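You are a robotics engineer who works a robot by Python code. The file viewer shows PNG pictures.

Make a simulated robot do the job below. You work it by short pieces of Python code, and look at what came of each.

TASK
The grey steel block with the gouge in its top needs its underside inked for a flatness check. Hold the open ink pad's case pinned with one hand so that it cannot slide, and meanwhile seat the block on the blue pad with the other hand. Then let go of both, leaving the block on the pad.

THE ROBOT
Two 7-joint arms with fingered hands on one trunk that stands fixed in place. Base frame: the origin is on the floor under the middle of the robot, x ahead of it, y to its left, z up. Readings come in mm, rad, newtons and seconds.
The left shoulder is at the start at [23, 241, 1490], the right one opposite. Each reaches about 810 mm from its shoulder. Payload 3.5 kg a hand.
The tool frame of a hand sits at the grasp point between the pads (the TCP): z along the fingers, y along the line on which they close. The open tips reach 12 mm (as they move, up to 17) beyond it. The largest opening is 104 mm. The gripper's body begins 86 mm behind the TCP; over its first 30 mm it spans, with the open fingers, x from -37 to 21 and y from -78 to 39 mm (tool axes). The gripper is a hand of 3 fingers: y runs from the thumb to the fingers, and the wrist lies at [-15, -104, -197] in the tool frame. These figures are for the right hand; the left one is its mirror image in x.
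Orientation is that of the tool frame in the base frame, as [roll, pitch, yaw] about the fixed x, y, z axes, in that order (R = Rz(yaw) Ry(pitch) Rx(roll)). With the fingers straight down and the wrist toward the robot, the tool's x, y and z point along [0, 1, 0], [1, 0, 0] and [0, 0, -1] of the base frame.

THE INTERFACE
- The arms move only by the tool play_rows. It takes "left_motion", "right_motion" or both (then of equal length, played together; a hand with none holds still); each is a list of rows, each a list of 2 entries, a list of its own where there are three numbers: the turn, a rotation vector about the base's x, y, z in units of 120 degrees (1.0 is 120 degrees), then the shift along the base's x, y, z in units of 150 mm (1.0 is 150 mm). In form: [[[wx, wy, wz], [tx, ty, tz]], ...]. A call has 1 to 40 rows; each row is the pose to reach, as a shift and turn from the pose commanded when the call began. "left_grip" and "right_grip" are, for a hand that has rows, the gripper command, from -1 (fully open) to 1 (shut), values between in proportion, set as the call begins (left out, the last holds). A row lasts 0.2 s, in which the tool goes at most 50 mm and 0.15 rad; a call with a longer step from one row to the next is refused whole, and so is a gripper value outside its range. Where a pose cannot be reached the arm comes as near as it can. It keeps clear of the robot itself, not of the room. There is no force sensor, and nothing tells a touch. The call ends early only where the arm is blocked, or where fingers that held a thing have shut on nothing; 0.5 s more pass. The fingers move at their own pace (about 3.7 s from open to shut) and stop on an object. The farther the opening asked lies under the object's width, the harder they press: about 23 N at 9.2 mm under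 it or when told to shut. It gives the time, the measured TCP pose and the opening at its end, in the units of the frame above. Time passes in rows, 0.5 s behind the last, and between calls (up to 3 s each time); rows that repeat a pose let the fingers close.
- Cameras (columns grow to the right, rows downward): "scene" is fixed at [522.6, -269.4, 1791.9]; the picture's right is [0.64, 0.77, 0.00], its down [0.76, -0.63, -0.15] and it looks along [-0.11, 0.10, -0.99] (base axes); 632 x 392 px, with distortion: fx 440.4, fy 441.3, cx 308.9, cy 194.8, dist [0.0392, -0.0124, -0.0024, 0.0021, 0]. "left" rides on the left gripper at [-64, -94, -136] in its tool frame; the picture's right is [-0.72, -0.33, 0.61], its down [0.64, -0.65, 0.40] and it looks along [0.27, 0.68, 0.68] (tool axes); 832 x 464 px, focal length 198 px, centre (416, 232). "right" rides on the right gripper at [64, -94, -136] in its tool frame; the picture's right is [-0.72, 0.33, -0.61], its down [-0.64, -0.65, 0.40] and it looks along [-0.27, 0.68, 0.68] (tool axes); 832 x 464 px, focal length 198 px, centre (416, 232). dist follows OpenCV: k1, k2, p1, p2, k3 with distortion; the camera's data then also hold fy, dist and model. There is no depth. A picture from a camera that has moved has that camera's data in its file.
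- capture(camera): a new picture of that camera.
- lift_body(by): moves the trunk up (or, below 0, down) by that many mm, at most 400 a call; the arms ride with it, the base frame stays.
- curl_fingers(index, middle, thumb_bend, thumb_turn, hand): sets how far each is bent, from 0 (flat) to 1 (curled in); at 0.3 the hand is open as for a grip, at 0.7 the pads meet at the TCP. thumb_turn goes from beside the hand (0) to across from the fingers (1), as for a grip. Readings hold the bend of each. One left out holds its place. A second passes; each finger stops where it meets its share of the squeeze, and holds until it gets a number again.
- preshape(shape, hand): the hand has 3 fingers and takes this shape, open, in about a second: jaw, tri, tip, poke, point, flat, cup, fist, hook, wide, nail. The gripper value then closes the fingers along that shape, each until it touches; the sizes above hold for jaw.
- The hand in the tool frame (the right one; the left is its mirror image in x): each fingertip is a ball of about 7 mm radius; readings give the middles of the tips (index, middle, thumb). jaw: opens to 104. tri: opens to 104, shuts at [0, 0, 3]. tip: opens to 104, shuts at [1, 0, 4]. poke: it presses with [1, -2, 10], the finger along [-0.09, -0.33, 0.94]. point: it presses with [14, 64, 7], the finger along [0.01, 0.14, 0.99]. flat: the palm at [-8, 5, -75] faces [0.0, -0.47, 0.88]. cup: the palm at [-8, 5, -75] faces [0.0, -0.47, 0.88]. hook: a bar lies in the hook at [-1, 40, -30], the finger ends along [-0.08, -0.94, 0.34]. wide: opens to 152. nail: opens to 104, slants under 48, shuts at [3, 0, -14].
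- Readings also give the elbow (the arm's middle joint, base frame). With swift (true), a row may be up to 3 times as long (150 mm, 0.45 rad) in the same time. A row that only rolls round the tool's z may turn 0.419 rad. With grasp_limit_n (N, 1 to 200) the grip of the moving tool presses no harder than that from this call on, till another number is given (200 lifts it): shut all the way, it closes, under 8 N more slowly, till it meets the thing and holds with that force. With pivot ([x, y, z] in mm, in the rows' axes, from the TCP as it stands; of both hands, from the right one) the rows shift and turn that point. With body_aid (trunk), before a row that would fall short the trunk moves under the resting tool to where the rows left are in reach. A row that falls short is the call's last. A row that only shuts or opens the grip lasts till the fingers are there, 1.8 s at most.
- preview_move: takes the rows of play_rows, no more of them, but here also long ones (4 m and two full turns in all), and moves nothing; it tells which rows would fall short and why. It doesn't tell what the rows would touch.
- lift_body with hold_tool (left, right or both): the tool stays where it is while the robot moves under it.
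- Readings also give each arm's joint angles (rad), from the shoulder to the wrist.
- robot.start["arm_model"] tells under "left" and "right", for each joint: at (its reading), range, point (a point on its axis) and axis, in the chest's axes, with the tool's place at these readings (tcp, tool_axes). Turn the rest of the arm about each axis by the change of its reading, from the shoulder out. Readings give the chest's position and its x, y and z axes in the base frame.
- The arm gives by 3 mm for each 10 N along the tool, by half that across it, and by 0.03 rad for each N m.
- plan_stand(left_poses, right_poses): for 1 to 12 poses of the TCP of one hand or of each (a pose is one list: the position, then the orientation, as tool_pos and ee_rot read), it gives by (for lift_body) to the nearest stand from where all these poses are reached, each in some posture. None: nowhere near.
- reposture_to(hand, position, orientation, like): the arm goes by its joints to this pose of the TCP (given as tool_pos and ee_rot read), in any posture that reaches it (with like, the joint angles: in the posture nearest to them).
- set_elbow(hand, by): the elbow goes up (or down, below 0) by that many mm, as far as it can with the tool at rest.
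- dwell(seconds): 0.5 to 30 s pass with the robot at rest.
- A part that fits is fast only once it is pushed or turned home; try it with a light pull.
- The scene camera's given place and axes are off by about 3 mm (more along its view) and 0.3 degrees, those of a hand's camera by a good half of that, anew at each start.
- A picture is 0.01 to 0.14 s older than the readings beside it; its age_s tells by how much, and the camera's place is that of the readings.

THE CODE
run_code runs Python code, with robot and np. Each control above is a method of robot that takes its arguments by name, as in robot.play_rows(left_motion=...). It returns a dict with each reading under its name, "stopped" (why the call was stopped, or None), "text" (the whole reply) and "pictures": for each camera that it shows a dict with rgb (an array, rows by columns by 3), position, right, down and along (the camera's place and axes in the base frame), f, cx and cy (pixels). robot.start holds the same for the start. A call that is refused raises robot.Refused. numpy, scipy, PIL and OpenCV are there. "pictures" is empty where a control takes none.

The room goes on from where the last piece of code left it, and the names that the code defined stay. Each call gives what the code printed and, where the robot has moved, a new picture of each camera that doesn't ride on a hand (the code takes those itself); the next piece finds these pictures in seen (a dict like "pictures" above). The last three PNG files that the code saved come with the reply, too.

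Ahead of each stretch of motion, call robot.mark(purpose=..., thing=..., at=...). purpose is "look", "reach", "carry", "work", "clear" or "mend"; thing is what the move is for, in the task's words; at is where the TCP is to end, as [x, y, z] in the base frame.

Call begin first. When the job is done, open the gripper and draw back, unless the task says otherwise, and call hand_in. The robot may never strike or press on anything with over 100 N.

Request:
begin()

```text
The code runs in /workdir/runs/start0.
t: 0.0
left_tool_pos: [342.7, -57.0, 1116.3]
left_ee_rot: [3.141, 0.0, 1.572]
left_gripper_width: 103.5
left_shape: jaw
left_bend: [0.3, 0.3, 0.3, 0.97]
left_fingertips: [[-5.9, 58.6, 2.3], [10.7, 58.9, 3.9], [0.3, -58.5, 2.2]]
left_joint angles: [0.578, 0.038, -1.288, 1.843, -0.063, -1.785, 1.274]
left_elbow: [192.9, 225.5, 1240.7]
right_tool_pos: [256.1, -399.5, 1192.8]
right_ee_rot: [3.14, -0.002, 1.57]
right_gripper_width: 103.7
right_shape: jaw
right_bend: [0.3, 0.3, 0.3, 0.97]
right_fingertips: [[6.5, 58.2, 3.4], [-10.7, 59.2, 3.6], [0.0, -59.6, 1.8]]
right_joint angles: [0.019, 2.114, -0.942, 2.498, -0.155, -0.501, 2.018]
right_elbow: [35.7, -511.4, 1623.8]
trunk travel left (down, up): [-584.0, 170.0]
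chest position: [2.1, 0.0, 1490.3]
chest axes: [[1.0, -0.0002, -0.0071], [0.0002, 1.0, 0.0], [0.0071, 0.0, 1.0]]
at 0 s; pictures: scene
```

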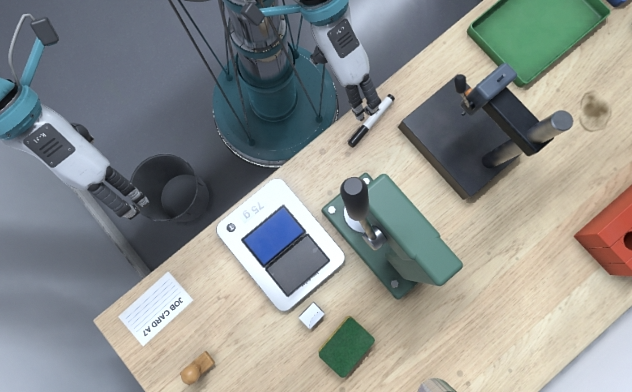

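```python
import cv2
from PIL import Image
print(robot.start.keys())
p=robot.start['pictures']['scene']
print({k:v for k,v in p.items() if k!='rgb'})
im=p['rgb']
Image.fromarray(im).resize((1896,1176),Image.LANCZOS).save('s.png')
Image.fromarray(im[160:392,190:420]).resize((1380,1392),Image.BICUBIC).save('s2.png')
print(robot.start['arm_model'])
L=robot.capture(camera='left');R=robot.capture(camera='right')
print(L['text'])
Image.fromarray(np.vstack([L['pictures']['left']['rgb'],R['pictures']['right']['rgb']])).resize((1248,1392),Image.BICUBIC).save('h.png')
```

```text
dict_keys(['stopped', 'text', 't', 'left_tool_pos', 'left_ee_rot', 'left_gripper_width', 'left_shape', 'left_bend', 'left_fingertips', 'left_joint angles', 'left_elbow', 'right_tool_pos', 'right_ee_rot', 'right_gripper_width', 'right_shape', 'right_bend', 'right_fingertips', 'right_joint angles', 'right_elbow', 'trunk travel left (down, up)', 'chest position', 'chest axes', 'pictures', 'arm_model'])
{'position': array([ 522.6, -269.4, 1791.9]), 'right': array([0.6409, 0.7677, 0.    ]), 'down': array([ 0.7591, -0.6337, -0.1492]), 'along': array([-0.1145,  0.0956, -0.9888]), 'f': 440.4, 'cx': 308.9, 'cy': 194.8, 'fy': 441.3, 'dist': array([ 0.0392, -0.0124, -0.0024,  0.0021,  0.    ]), 'model': 'radial', 'age_s': 0.032}
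{'left': {'at': [0.57823, 0.0391, -1.28788, 1.84307, -0.06266, -1.78512, 1.27426], 'range': [[-1.15192, 2.96706], [-0.40143, 2.56563], [-2.56563, 2.56563], [0.03491, 2.51327], [-2.86234, 2.86234], [-2.00713, 2.00713], [-3.00197, 3.00197]], 'point': [[20.0, 173.5, 0.0], [20.0, 240.5, 0.0], [69.4, 244.0, -75.7], [192.0, 224.7, -248.9], [217.8, 135.1, -240.7], [236.4, -41.8, -176.0], [269.8, -41.8, -219.7]], 'axis': [[0.0, -1.0, 0.0], [0.8375, 0.0, 0.5465], [-0.5461, -0.039, 0.8368], [-0.7982, -0.2789, -0.5339], [-0.098, 0.9347, -0.3416], [-0.7595, -0.2921, -0.5813], [-0.6076, -0.0009, 0.7943]], 'slides': [False, False, False, False, False, False, False], 'tcp': [342.2, -56.7, -372.5], 'tool_axes': [[-0.0005, 1.0, 0.0008], [1.0, 0.0005, 0.0072], [0.0072, 0.0008, -1.0]]}, 'right': {'at': [0.01833, 2.11324, -0.94248, 2.49722, -0.15621, -0.50056, 2.01725], 'range': [[-1.15192, 2.96706], [-0.40143, 2.56563], [-2.56563, 2.56563], [0.03491, 2.51327], [-2.86234, 2.86234], [-2.00713, 2.00713], [-3.00197, 3.00197]], 'point': [[20.0, -173.5, 0.0], [20.0, -240.5, 0.0], [19.1, -318.0, 46.7], [34.4, -510.8, 136.1], [80.8, -496.6, 56.0], [150.5, -414.4, -99.6], [183.9, -414.4, -143.3]], 'axis': [[0.0, -1.0, 0.0], [-0.9998, 0.0, -0.0183], [-0.0095, -0.8565, 0.5161], [0.7997, 0.3034, 0.5182], [0.3682, 0.4339, -0.8223], [0.7162, 0.4316, 0.5484], [0.6075, 0.0011, -0.7943]], 'slides': [False, False, False, False, False, False, False], 'tcp': [256.4, -399.1, -296.1], 'tool_axes': [[-0.0006, 1.0, 0.001], [1.0, 0.0005, 0.0072], [0.0072, 0.001, -1.0]]}}
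taken
at 0 s; pictures: s.png, s2.png, h.png
```

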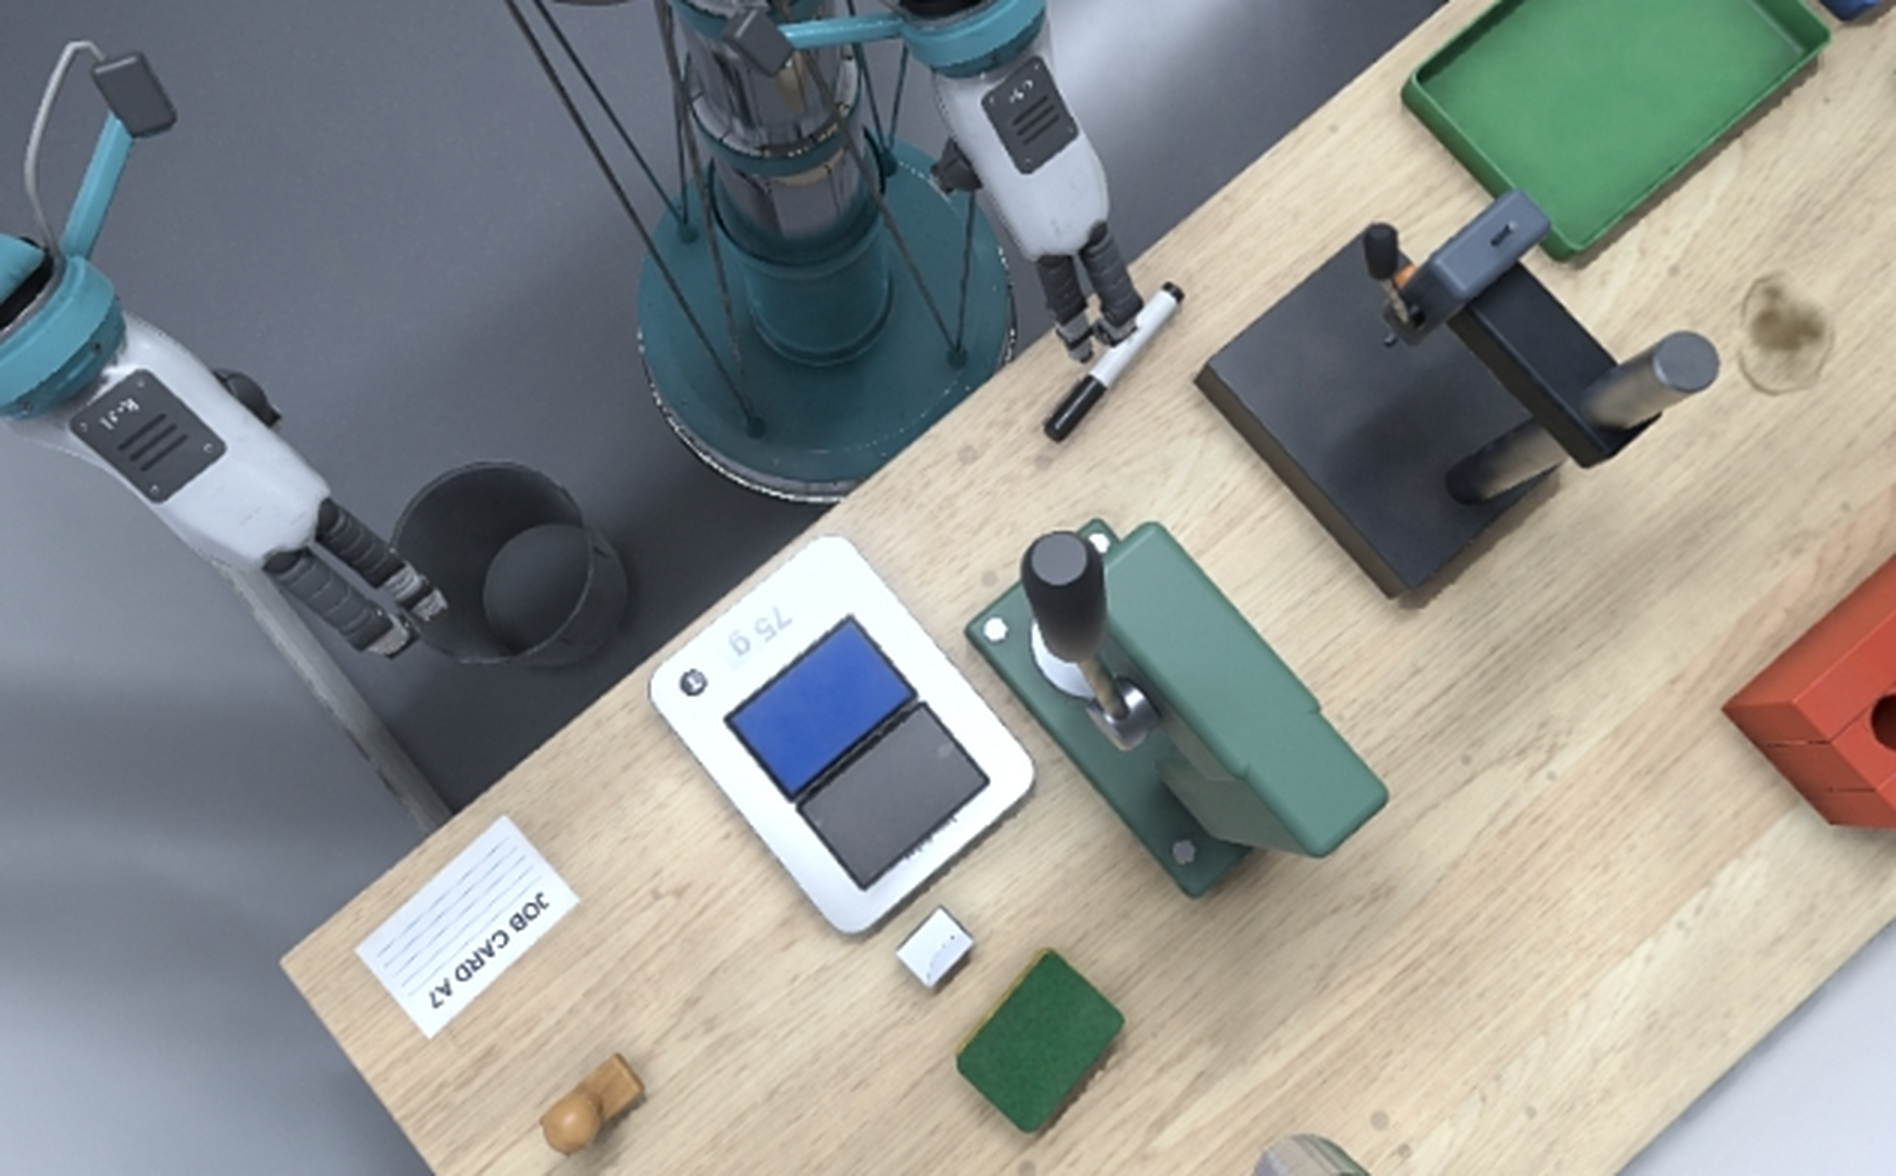

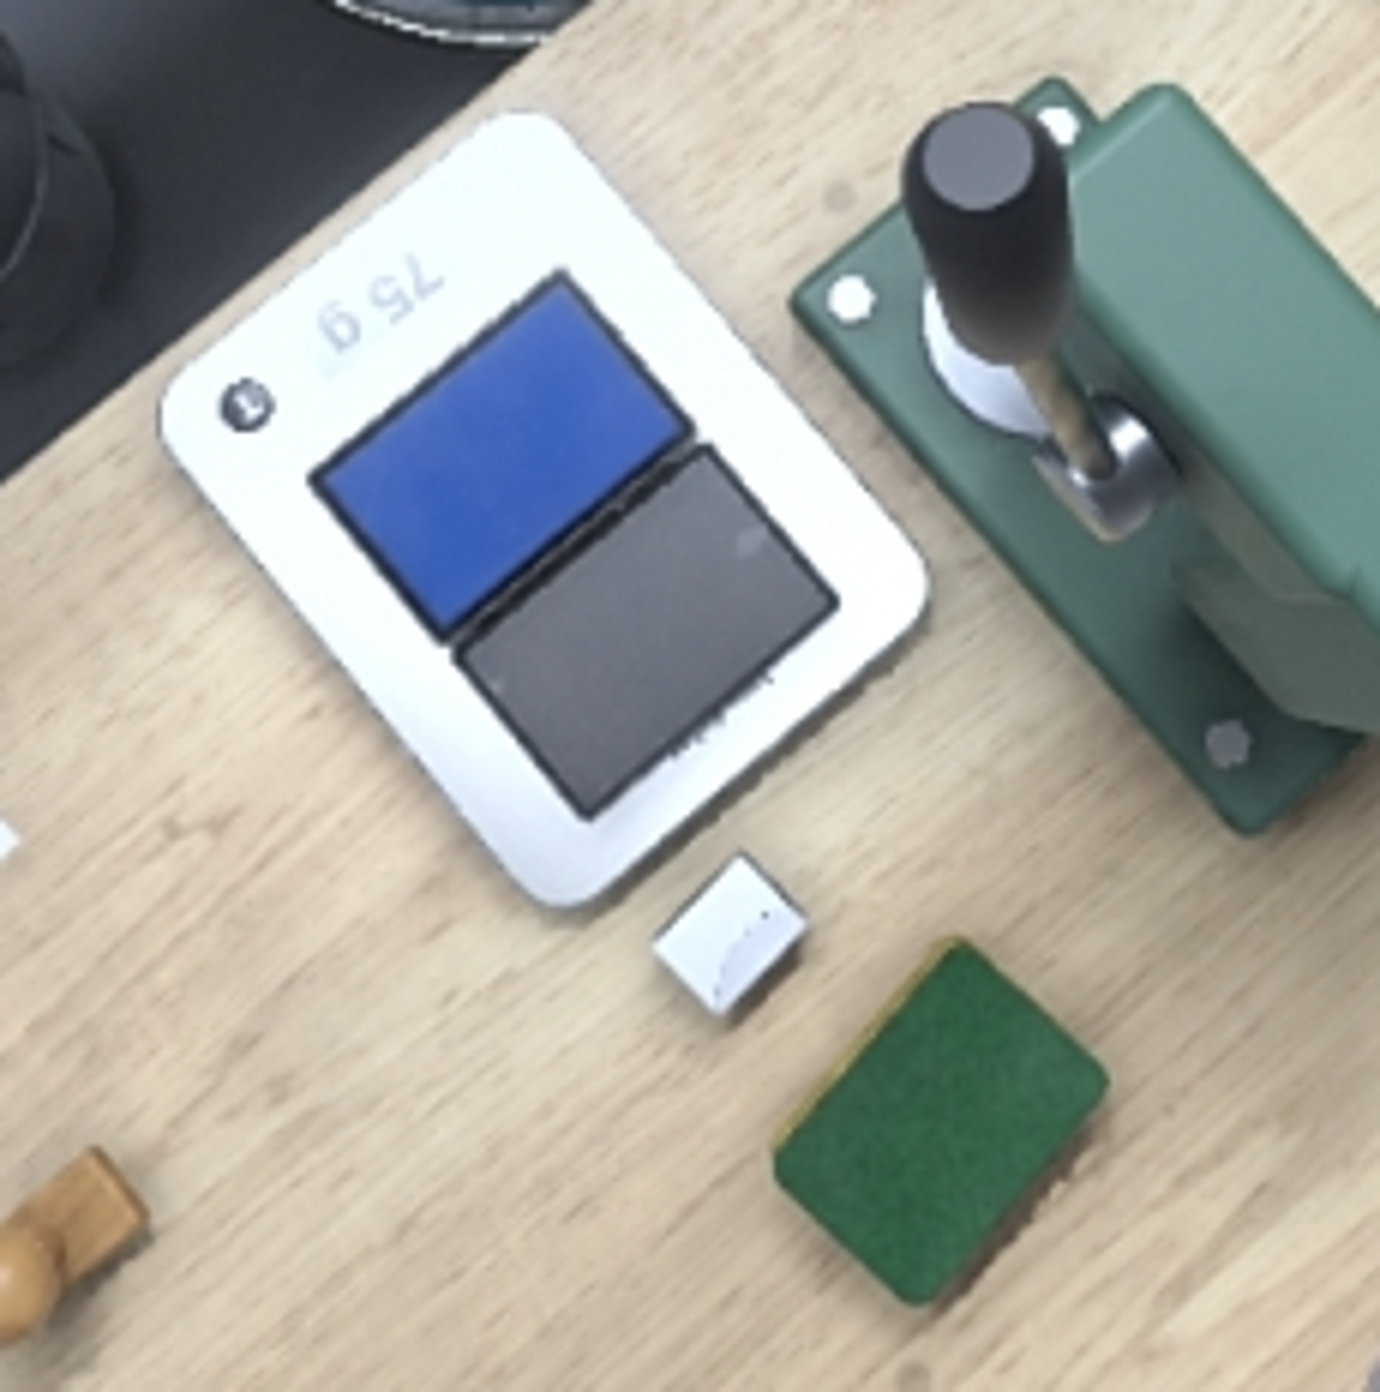

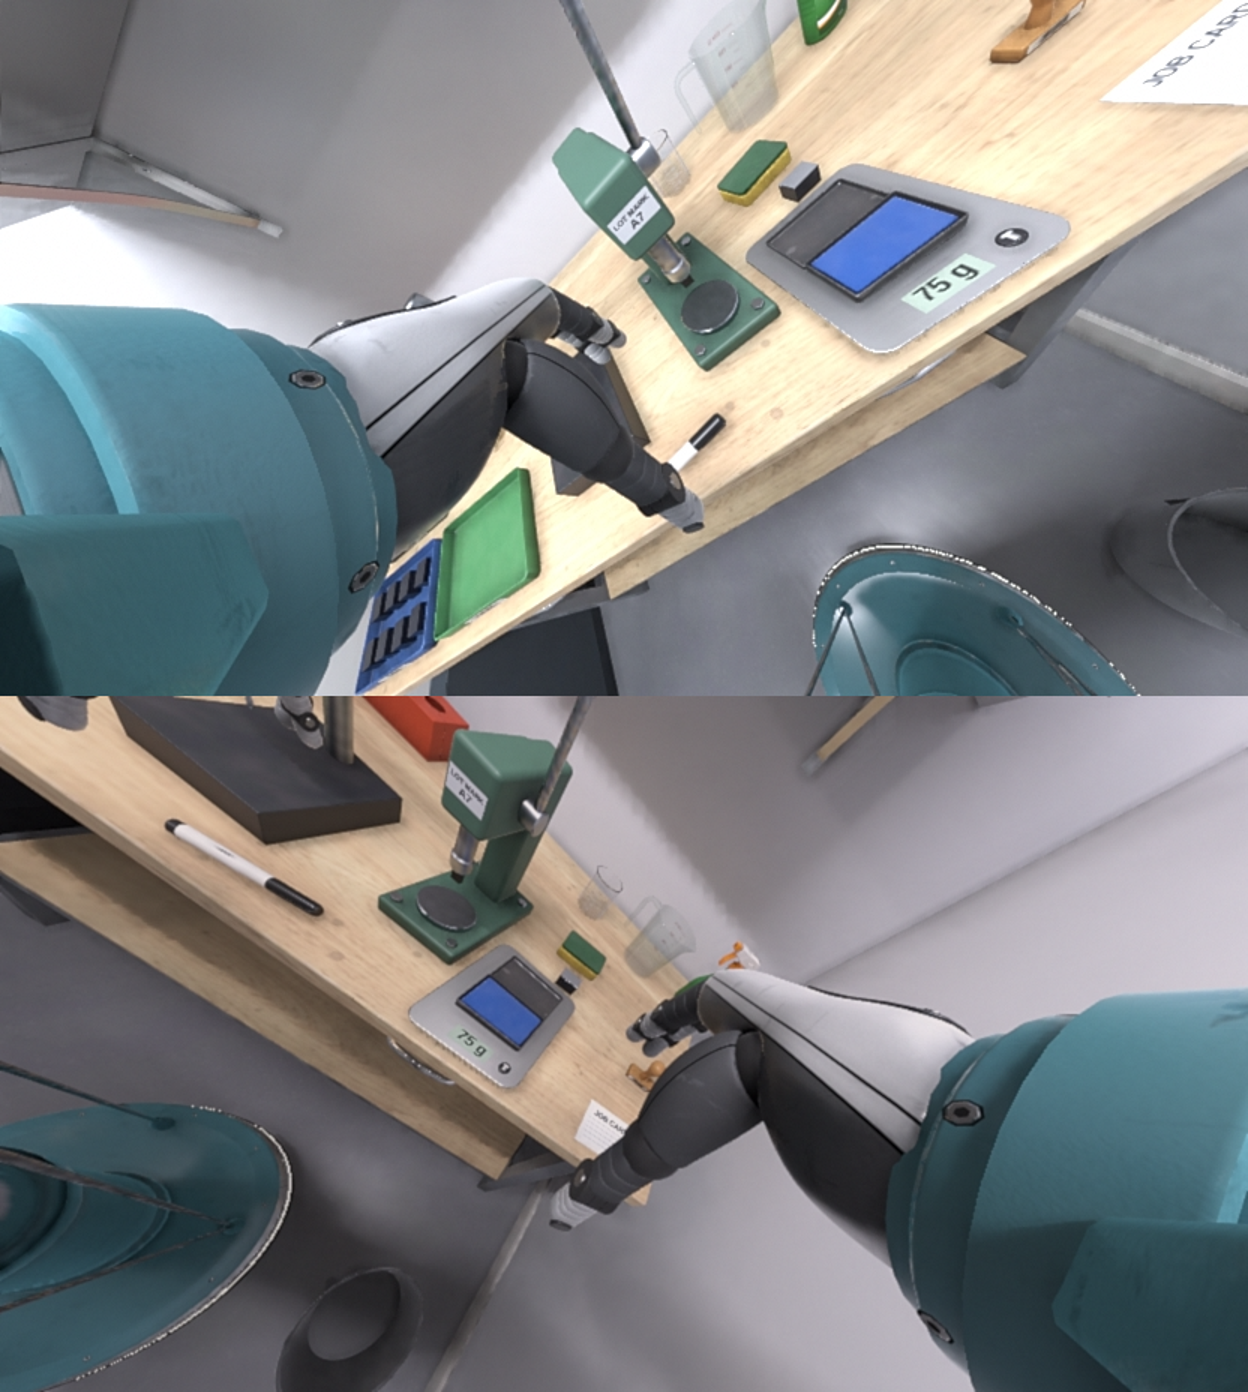

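```python
S0=p;L0=L['pictures']['left'];R0=R['pictures']['right']
for c in (L0,R0): print({k:v for k,v in c.items() if k!='rgb'})
from PIL import ImageDraw
def crop(c,x0,y0,x1,y1,s,name,pts=None,grid=10):
    im=Image.fromarray(c['rgb'][y0:y1,x0:x1]).resize(((x1-x0)*s,(y1-y0)*s),Image.BICUBIC)
    d=ImageDraw.Draw(im)
    if grid:
        for x in range((x0//grid+1)*grid,x1,grid):
            X=(x-x0+.5)*s; d.line([(X,0),(X,8)],fill='red'); d.text((X+2,8),str(x),fill='red')
        for y in range((y0//grid+1)*grid,y1,grid):
            Y=(y-y0+.5)*s; d.line([(0,Y),(8,Y)],fill='red'); d.text((10,Y-4),str(y),fill='red')
    if pts is not None:
        for u,v in pts:
            X=(u-x0+.5)*s;Y=(v-y0+.5)*s
            d.ellipse([X-3,Y-3,X+3,Y+3],outline='red')
    im.save(name)
crop(L0,480,80,730,250,6,'a.png')
crop(R0,260,140,420,270,9,'b.png')
crop(S0,210,170,390,350,8,'c.png')
```

```text
{'position': array([ 248.8, -121.1, 1251.8]), 'right': array([-0.3271, -0.7189, -0.6133]), 'down': array([-0.653 ,  0.6411, -0.4032]), 'along': array([ 0.6831,  0.2686, -0.6792]), 'f': 198.1, 'cx': 416.0, 'cy': 232.0, 'age_s': 0.027}
{'position': array([ 161.9, -335.9, 1328.7]), 'right': array([ 0.3262, -0.7194,  0.6133]), 'down': array([-0.6515, -0.6412, -0.4055]), 'along': array([ 0.6849, -0.2673, -0.6778]), 'f': 198.1, 'cx': 416.0, 'cy': 232.0, 'age_s': 0.025}
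at 0 s; pictures: a.png, b.png, c.png
```

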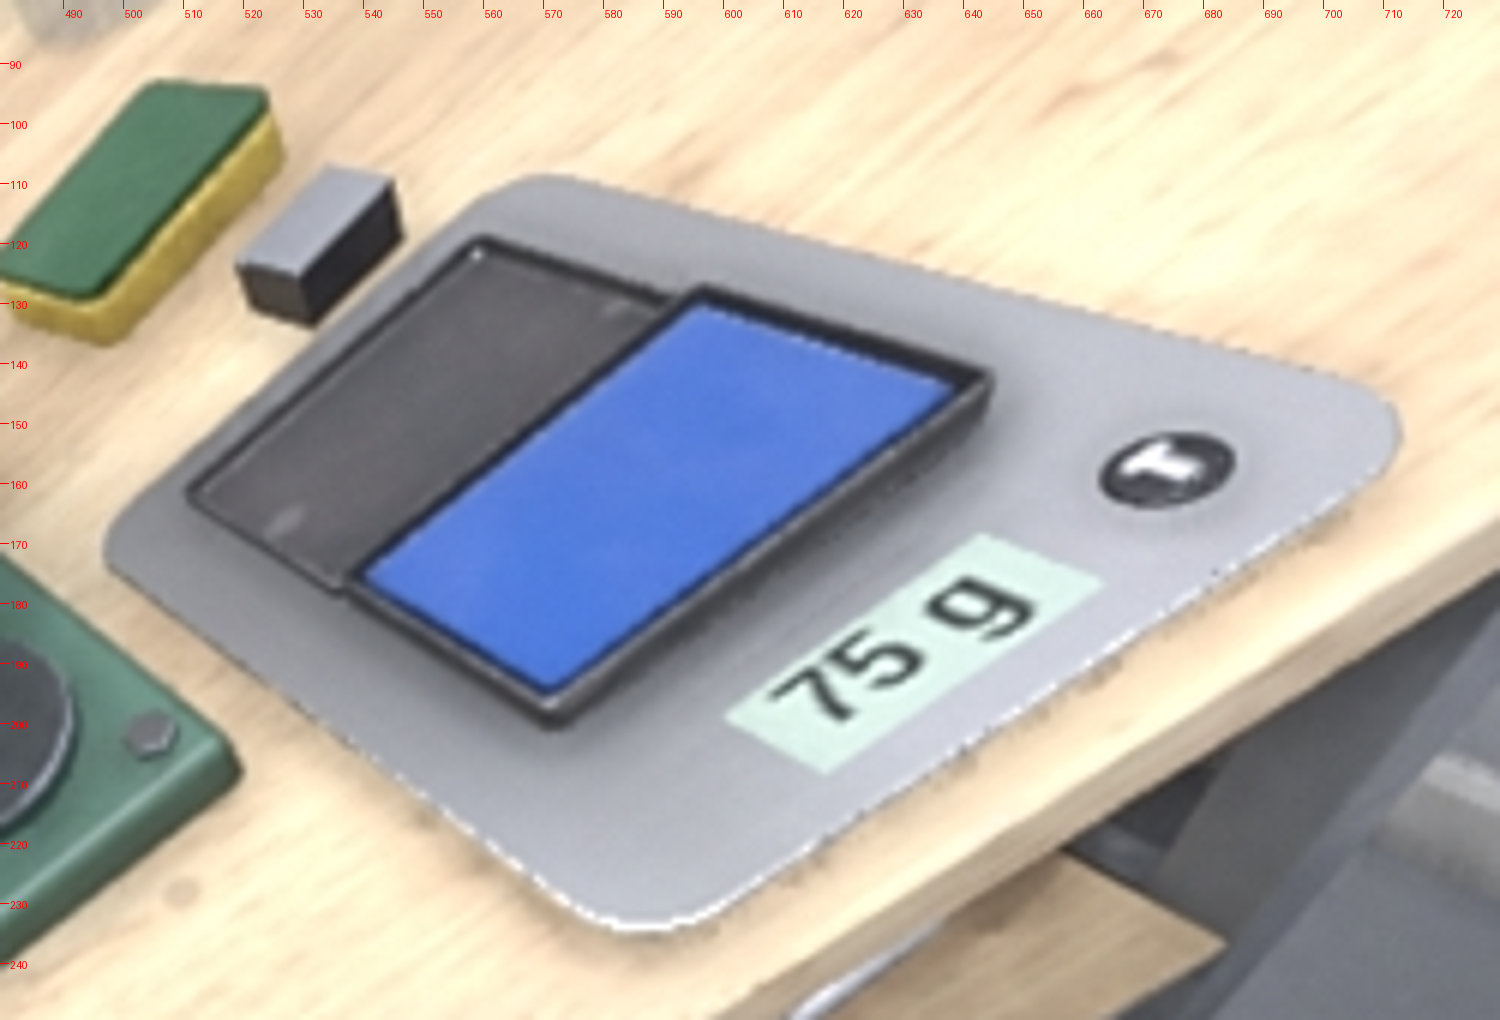

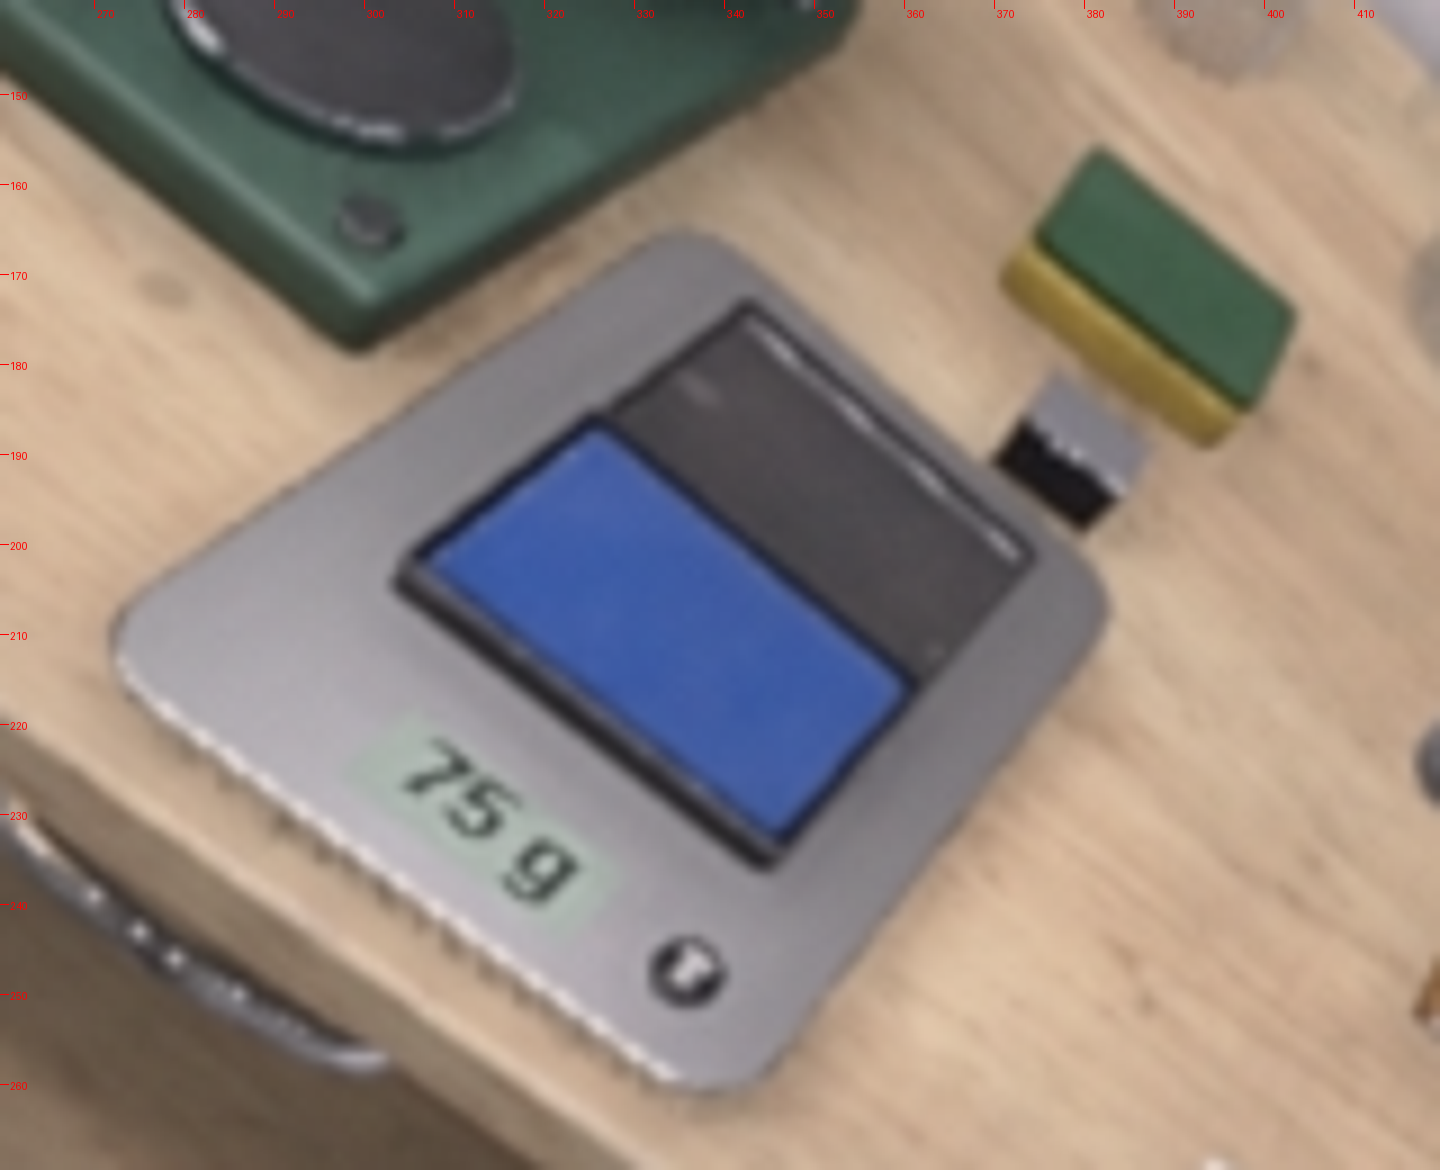

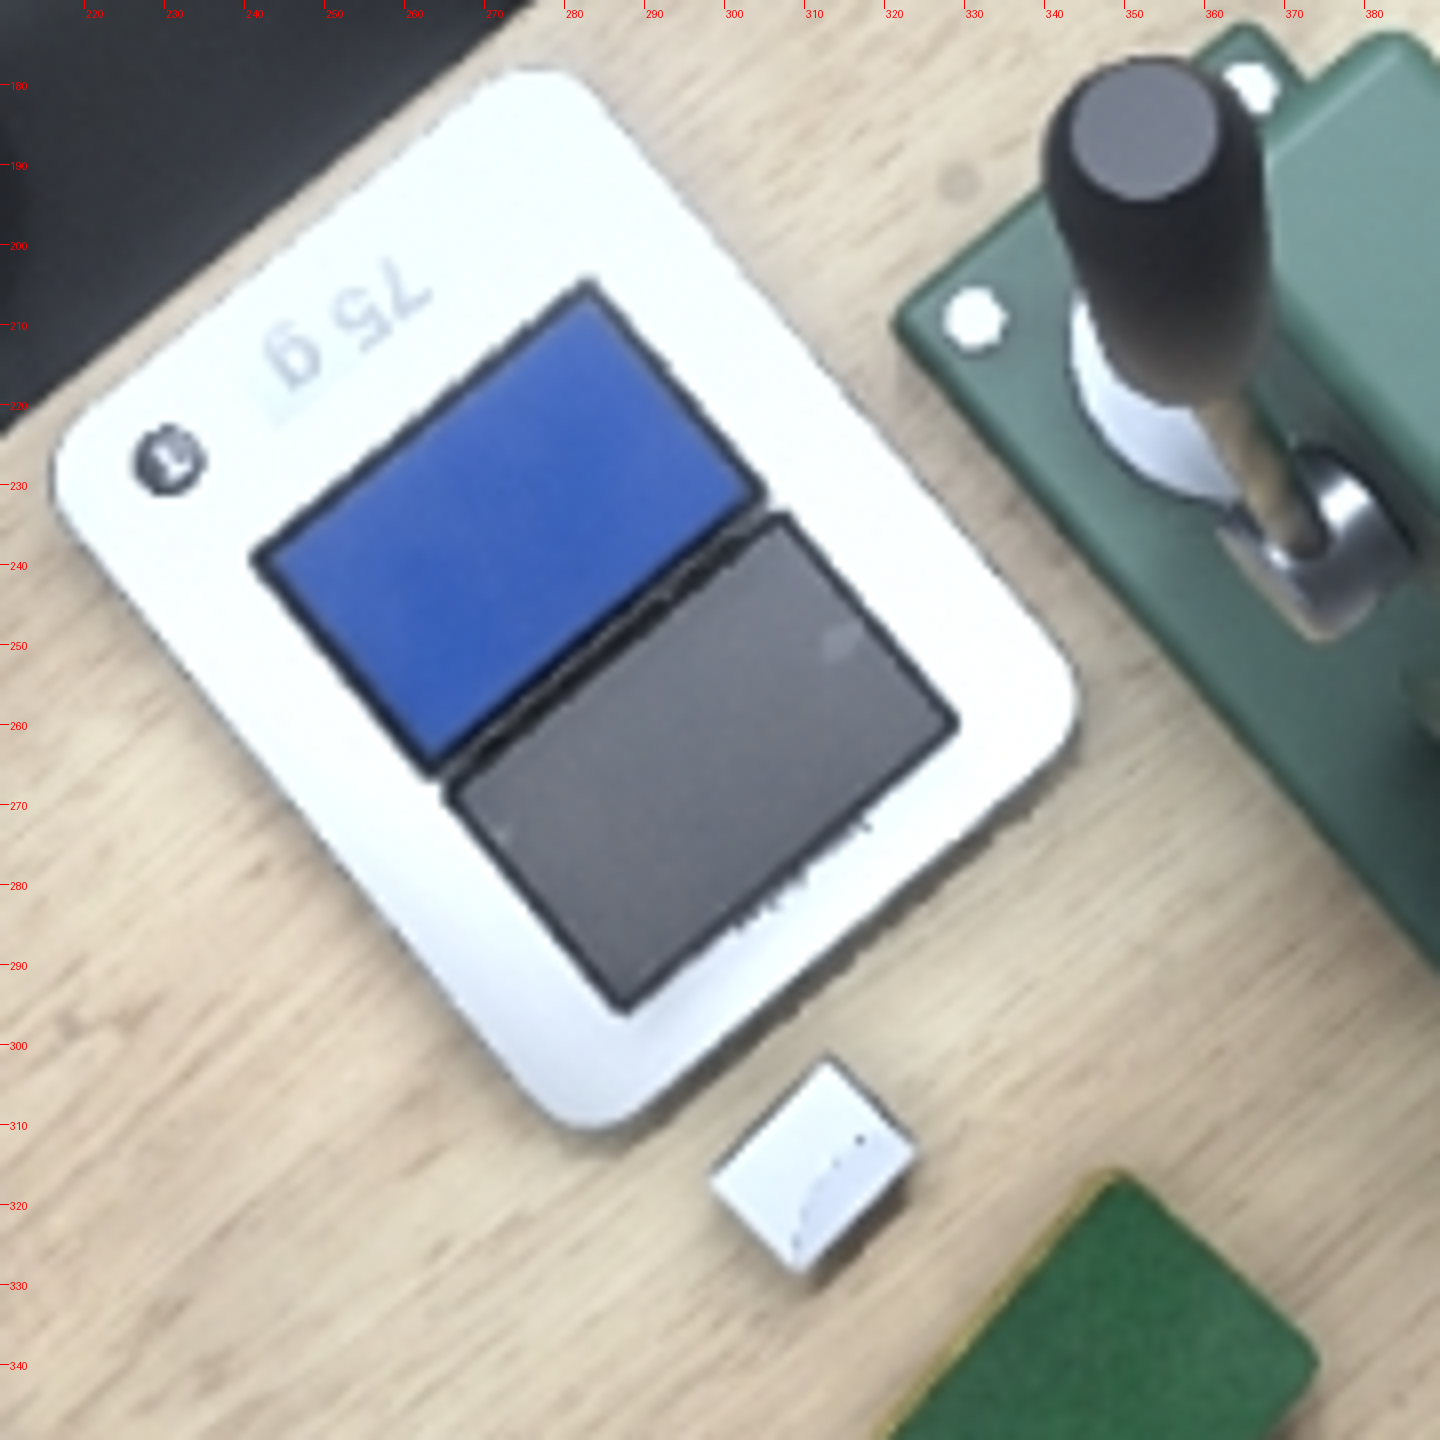

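```python
np.set_printoptions(precision=1,suppress=True)
def ray(c,uv):
    K=np.array([[c['f'],0,c['cx']],[0,c.get('fy',c['f']),c['cy']],[0,0,1.]])
    d=np.array(c.get('dist',np.zeros(5)),float)
    n=cv2.undistortPoints(np.array([[uv]],float),K,d)[0,0]
    v=c['right']*n[0]+c['down']*n[1]+c['along']
    return np.array(c['position'],float),v/np.linalg.norm(v)
def proj(c,P):
    P=np.atleast_2d(P).astype(float)-c['position']
    Q=np.stack([P@c['right'],P@c['down'],P@c['along']],1)
    K=np.array([[c['f'],0,c['cx']],[0,c.get('fy',c['f']),c['cy']],[0,0,1.]])
    return cv2.projectPoints(Q,np.zeros(3),np.zeros(3),K,np.array(c.get('dist',np.zeros(5)),float))[0][:,0]
def tri(obs):
    A=np.zeros((3,3));b=np.zeros(3)
    for c,uv in obs:
        o,v=ray(c,uv);M=np.eye(3)-np.outer(v,v);A+=M;b+=M@o
    P=np.linalg.solve(A,b)
    return P,[ (proj(c,P)[0]-uv) for c,uv in obs]
def onz(c,uv,z):
    o,v=ray(c,uv);return o+v*(z-o[2])/v[2]
a=lambda x,y:(L0,(480+x/6-.5,80+y/6-.5))
b=lambda x,y:(R0,(260+x/9-.5,140+y/9-.5))
c=lambda x,y:(S0,(210+x/8-.5,170+y/8-.5))
F={'case near-left':[a(549,708),b(397,565),c(588,275)],
'case near-right':[a(993,374),b(778,853),c(248,559)],
'case far-right':[a(700,284),b(920,686),c(431,781)],
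'case far-left':[a(343,580),b(596,411),c(769,493)],
'lid far-left':[a(184,491),b(748,297),c(961,723)],
'lid far-right':[a(482,234),b(1040,553),c(624,1016)],
'tare':[a(1167,467),b(687,970),c(169,460)],
'stain':[a(283,522),b(695,386),c(840,642)],
'blk near-left':[a(300,275),b(1024,420),c(827,1056)],
'blk near-right':[a(391,178),b(1120,497),c(709,1185)],
'blk far-right':[a(329,164),b(1152,447),c(797,1275)],
'blk far-left':[a(236,264),b(1058,370),c(918,1152)],
'bolt':[a(152,733),b(370,220),c(974,319)],
'spot table':[a(182,892),b(166,288),c(959,182)],
}
for k,o in F.items():
    P,e=tri(o);print(k,P,np.array(e).ravel())
```

```text
case near-left [ 405.1 -238.4  936.4] [ 0.1  0.2 -0.4 -0.4 -0.4  0.5]
case near-right [ 406.  -344.3  937.6] [ 0.2 -0.2 -0.3 -0.  -0.   0.2]
case far-right [ 474.7 -344.1  936.9] [-0.6  0.1 -0.1 -0.  -0.4  0.1]
case far-left [ 474.2 -238.5  937. ] [-0.6 -0.4 -0.8  0.  -0.5  0.5]
lid far-left [ 545.9 -238.   930.9] [-0.8 -0.3 -0.6  0.2 -0.5  0.4]
lid far-right [ 546.8 -344.8  930. ] [-1.2 -0.4 -0.7  0.3 -0.7  0.3]
tare [ 373.  -345.6  925.3] [ 0.2 -0.4 -0.6 -0.1 -0.2  0.4]
stain [ 512.2 -247.2  926.5] [-0.5 -0.2 -0.2  0.2 -0.3  0.1]
blk near-left [ 585.3 -314.1  930.6] [-0.6 -0.3 -0.8 -0.1 -0.9  0.7]
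blk near-right [ 590.1 -352.9  930.2] [-0.3 -0.2 -0.2  0.1 -0.1  0.1]
blk far-right [ 618.5 -351.   929.5] [-1.3  0.  -0.2  0.4 -0.8  0. ]
blk far-left [ 616.1 -311.6  927.3] [-1.1 -0.5 -0.7  0.3 -0.8  0.5]
bolt [ 473.5 -173.5  938.8] [-1.  -0.1 -0.6  0.1 -0.7  0.5]
spot table [ 443.  -150.5  907.7] [-0.6  0.  -0.7 -0.2 -0.7  0.6]
at 0 s; pictures: none, as the robot has not moved
```

```python
for k,o in {'blk nl bottom':[a(312,328),b(992,460)],'blk nr bottom':[a(404,238),b(1082,535)],
 'pad far-right':[a(702,303),b(908,688),c(431,764)],'pad far-left':[a(362,576),b(596,428),c(752,491)],
 'disp nl':[a(826,775),b(345,770)],'disp nr':[a(1105,583),b(572,938)],'disp fr':[a(982,532),b(625,880),c(276,430)]}.items():
    P,e=tri(o);print(k,P,np.array(e).ravel())
crop(L0,340,0,540,260,5,'a.png')
crop(R0,230,0,430,190,7,'b.png')
crop(S0,310,160,480,310,8,'c.png')
```

```text
blk nl bottom [ 589.5 -315.8  903.8] [-0.5 -0.6 -0.4  0.4]
blk nr bottom [ 589.3 -352.5  906.5] [-0.3 -0.4 -0.3  0.3]
pad far-right [ 471.8 -341.7  935.1] [-0.6 -0.4 -0.5  0.2 -0.3  0.2]
pad far-left [ 471.  -241.6  936.6] [-0.7 -0.1 -0.6 -0.1 -0.7  0.5]
disp nl [ 362.9 -262.9  922.1] [-0.8 -1.  -0.8  0.5]
disp nr [ 363.4 -322.3  921.4] [-0.8 -0.9 -0.6  0.4]
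disp fr [ 384.  -321.2  923.4] [ 0.8  0.1 -0.4 -0.5 -0.2  0.5]
at 0 s; pictures: a.png, b.png, c.png
```

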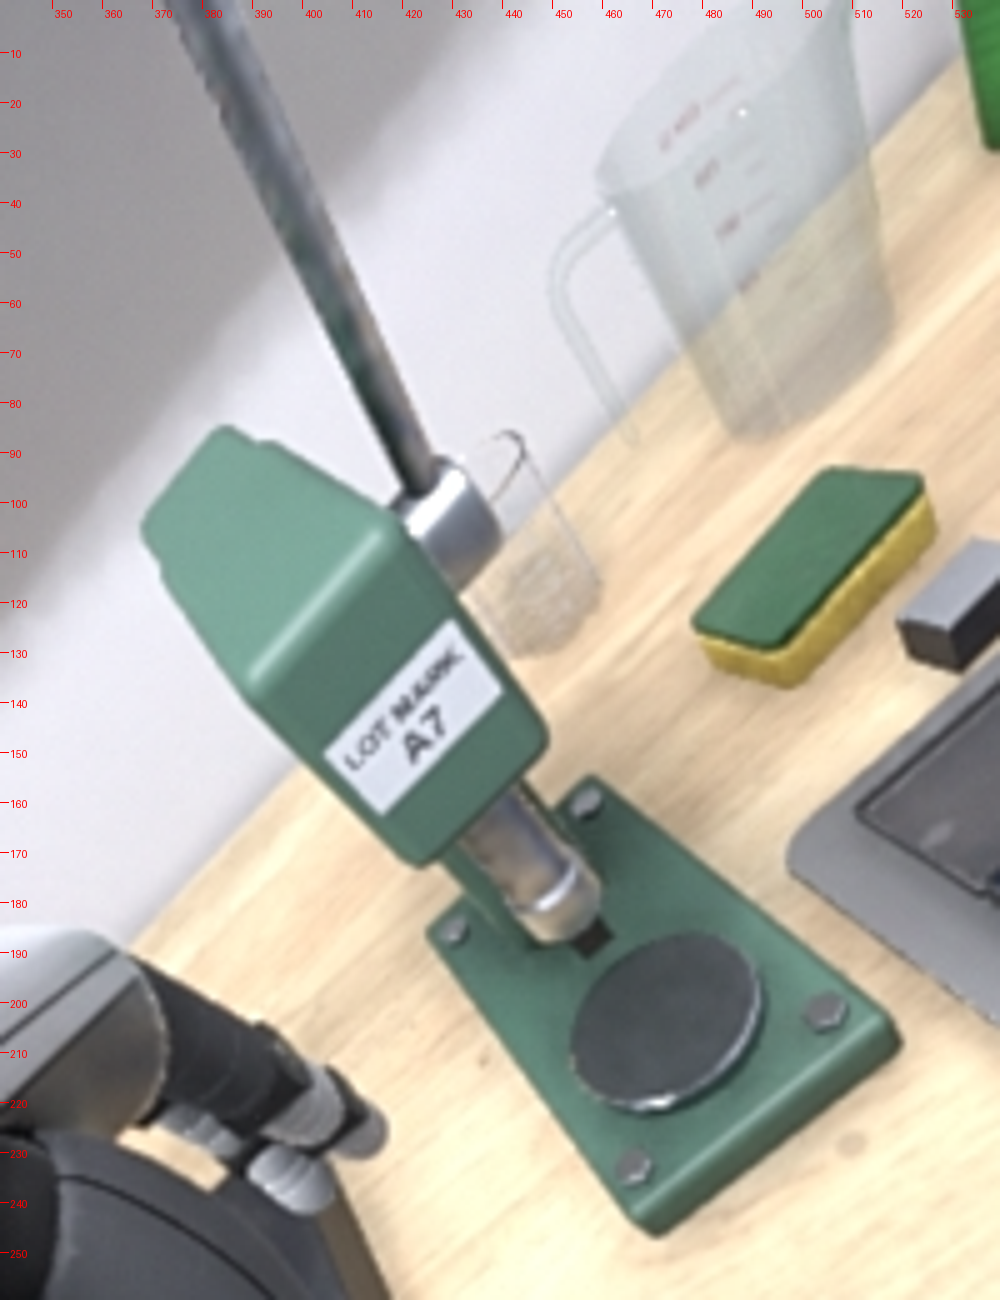

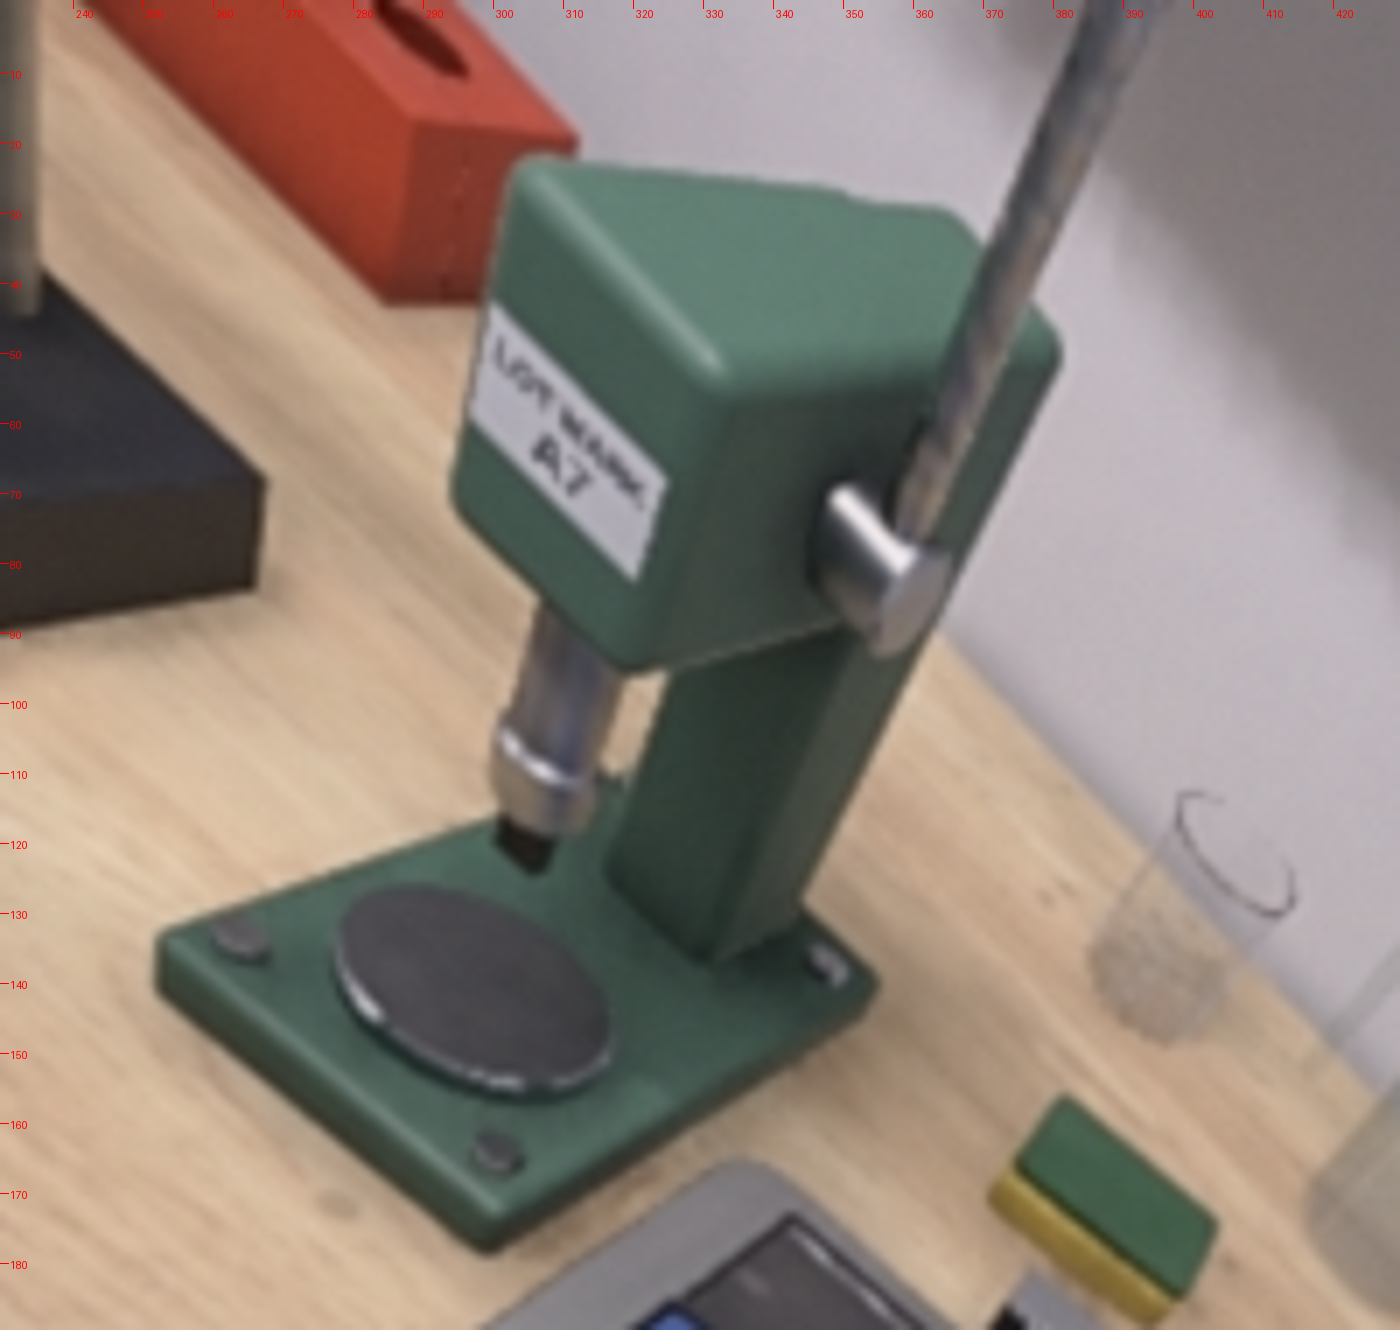

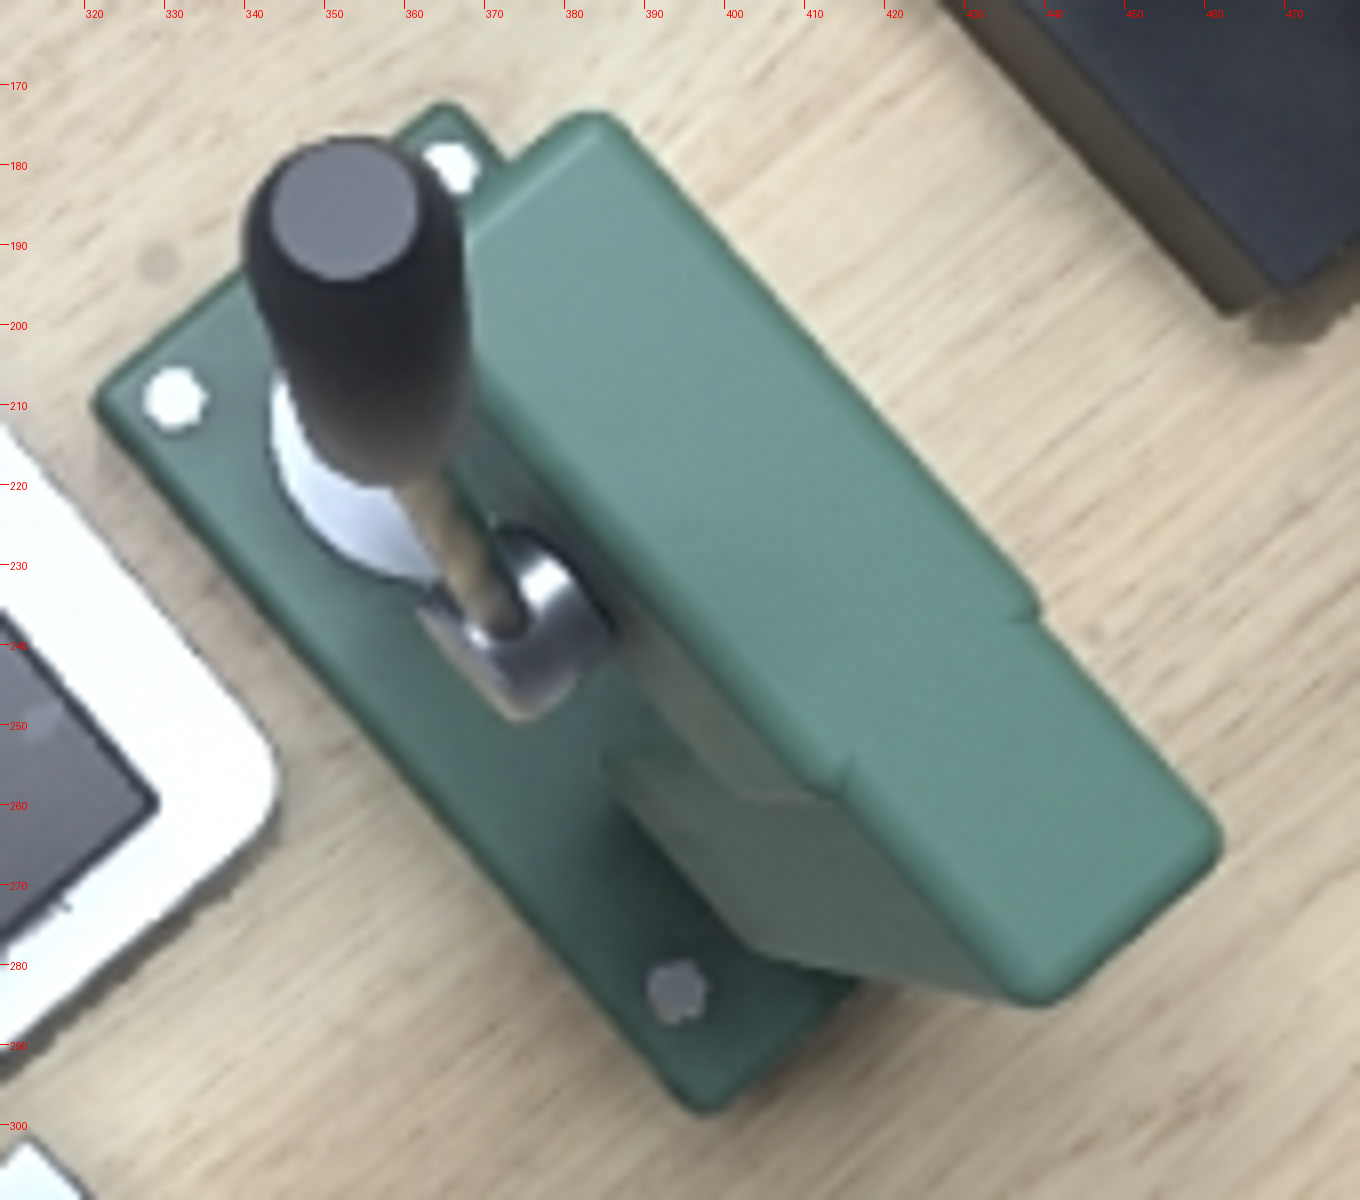

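```python
a2=lambda x,y:(L0,(340+x/5-.5,y/5-.5))
b2=lambda x,y:(R0,(230+x/7-.5,y/7-.5))
c2=lambda x,y:(S0,(310+x/8-.5,160+y/8-.5))
for k,o in {'head nl top':[a2(248,695),b2(520,165),c2(595,112)],'head nr top':[a2(390,520),b2(722,380)],
 'head fr':[a2(225,425),b2(1060,345),c2(1040,1005)],'head fl':[a2(140,525),b2(950,208),c2(1222,845)],
 'head nr bot':[a2(550,742),b2(632,675)],
 'lever root':[a2(415,488),b2(920,535),c2(500,620)],
 'base nr':[a2(890,1015),b2(492,1210),c2(92,403)],'base fr':[a2(592,775),b2(878,982),c2(705,1113)]}.items():
    P,e=tri(o);print(k,P,np.array(e).ravel())
# lever plane from left cam
o,v1=ray(*a2(415,488));_,v2=ray(*a2(200,0));n=np.cross(v1,v2)
o2,w1=ray(*b2(920,535));_,w2=ray(*b2(1120,0));m=np.cross(w1,w2)
d=np.cross(n,m);d/=np.linalg.norm(d)*np.sign(d[2]);print(d*100)
os_,vs=ray(*c2(345,208))
for oo,nn in((o,n),(o2,m)):
    print(os_+vs*((oo-os_)@nn)/(vs@nn))
for k,uv in {'sponge':[(349,315.5),(375,340),(343,378),(318.5,353)]}.items():
    print([onz(S0,u,935) for u in uv])
print('scale',[onz(S0,c(*u)[1],923) for u in [(550,40),(25,470),(590,1160),(1105,705)]])
print('stamp',onz(S0,(190,374),970),onz(S0,(210,358),920))
print('table edge',onz(S0,(94,320),907),onz(S0,(480,2),907))
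print('jug', onz(S0,(437,380),1000))
crop(S0,290,294,332,336,28,'c.png',grid=5)
crop(L0,510,100,555,140,26,'a.png',grid=5)
crop(R0,362,172,395,205,30,'b.png',grid=5)
```

```text
head nl top [ 495.8 -105.1 1157.9] [-2.1 -1.2 -1.2  1.4 -0.5  0.8]
head nr top [ 496.7 -155.1 1158.5] [-1.  -0.9 -0.4  1. ]
head fr [ 664.7 -151.1 1158.4] [-1.9 -0.2 -0.3  1.2 -0.9  0.5]
head fl [ 664.8 -108.3 1159.7] [-1.7 -0.5 -0.6  1.2 -0.8  0.8]
head nr bot [ 497.7 -155.3 1086. ] [-1.  -1.  -0.7  1. ]
lever root [ 556.8 -175.9 1137. ] [ 0.  -2.6 -2.5 -0.2  0.3  1.4]
base nr [ 460.1 -186.9  932.1] [-1.1 -0.1  0.5  0.7 -0.2 -0.5]
base fr [ 684.4 -186.4  927.8] [-1.  -0.  -0.4  0.3 -1.   0.6]
[-35.8  -9.1  92.9]
[450.1 -68.9 724.1]
[ 494.2 -191.  1374.2]
[array([ 648.2, -275.9,  935. ]), array([ 712.7, -267.5,  935. ]), array([ 725.4, -357.2,  935. ]), array([ 663. , -363.6,  935. ])]
scale [array([ 350.9, -206.3,  923. ]), array([ 351.5, -373.9,  923. ]), array([ 568.1, -371.5,  923. ]), array([ 565.4, -206.8,  923. ])]
stamp [ 538.3 -557.1  970. ] [ 540.8 -528.4  920. ]
table edge [ 341.5 -660.4  907. ] [335.3 363.2 907. ]
jug [ 813.7 -229.8 1000. ]
at 0 s; pictures: c.png, a.png, b.png
```

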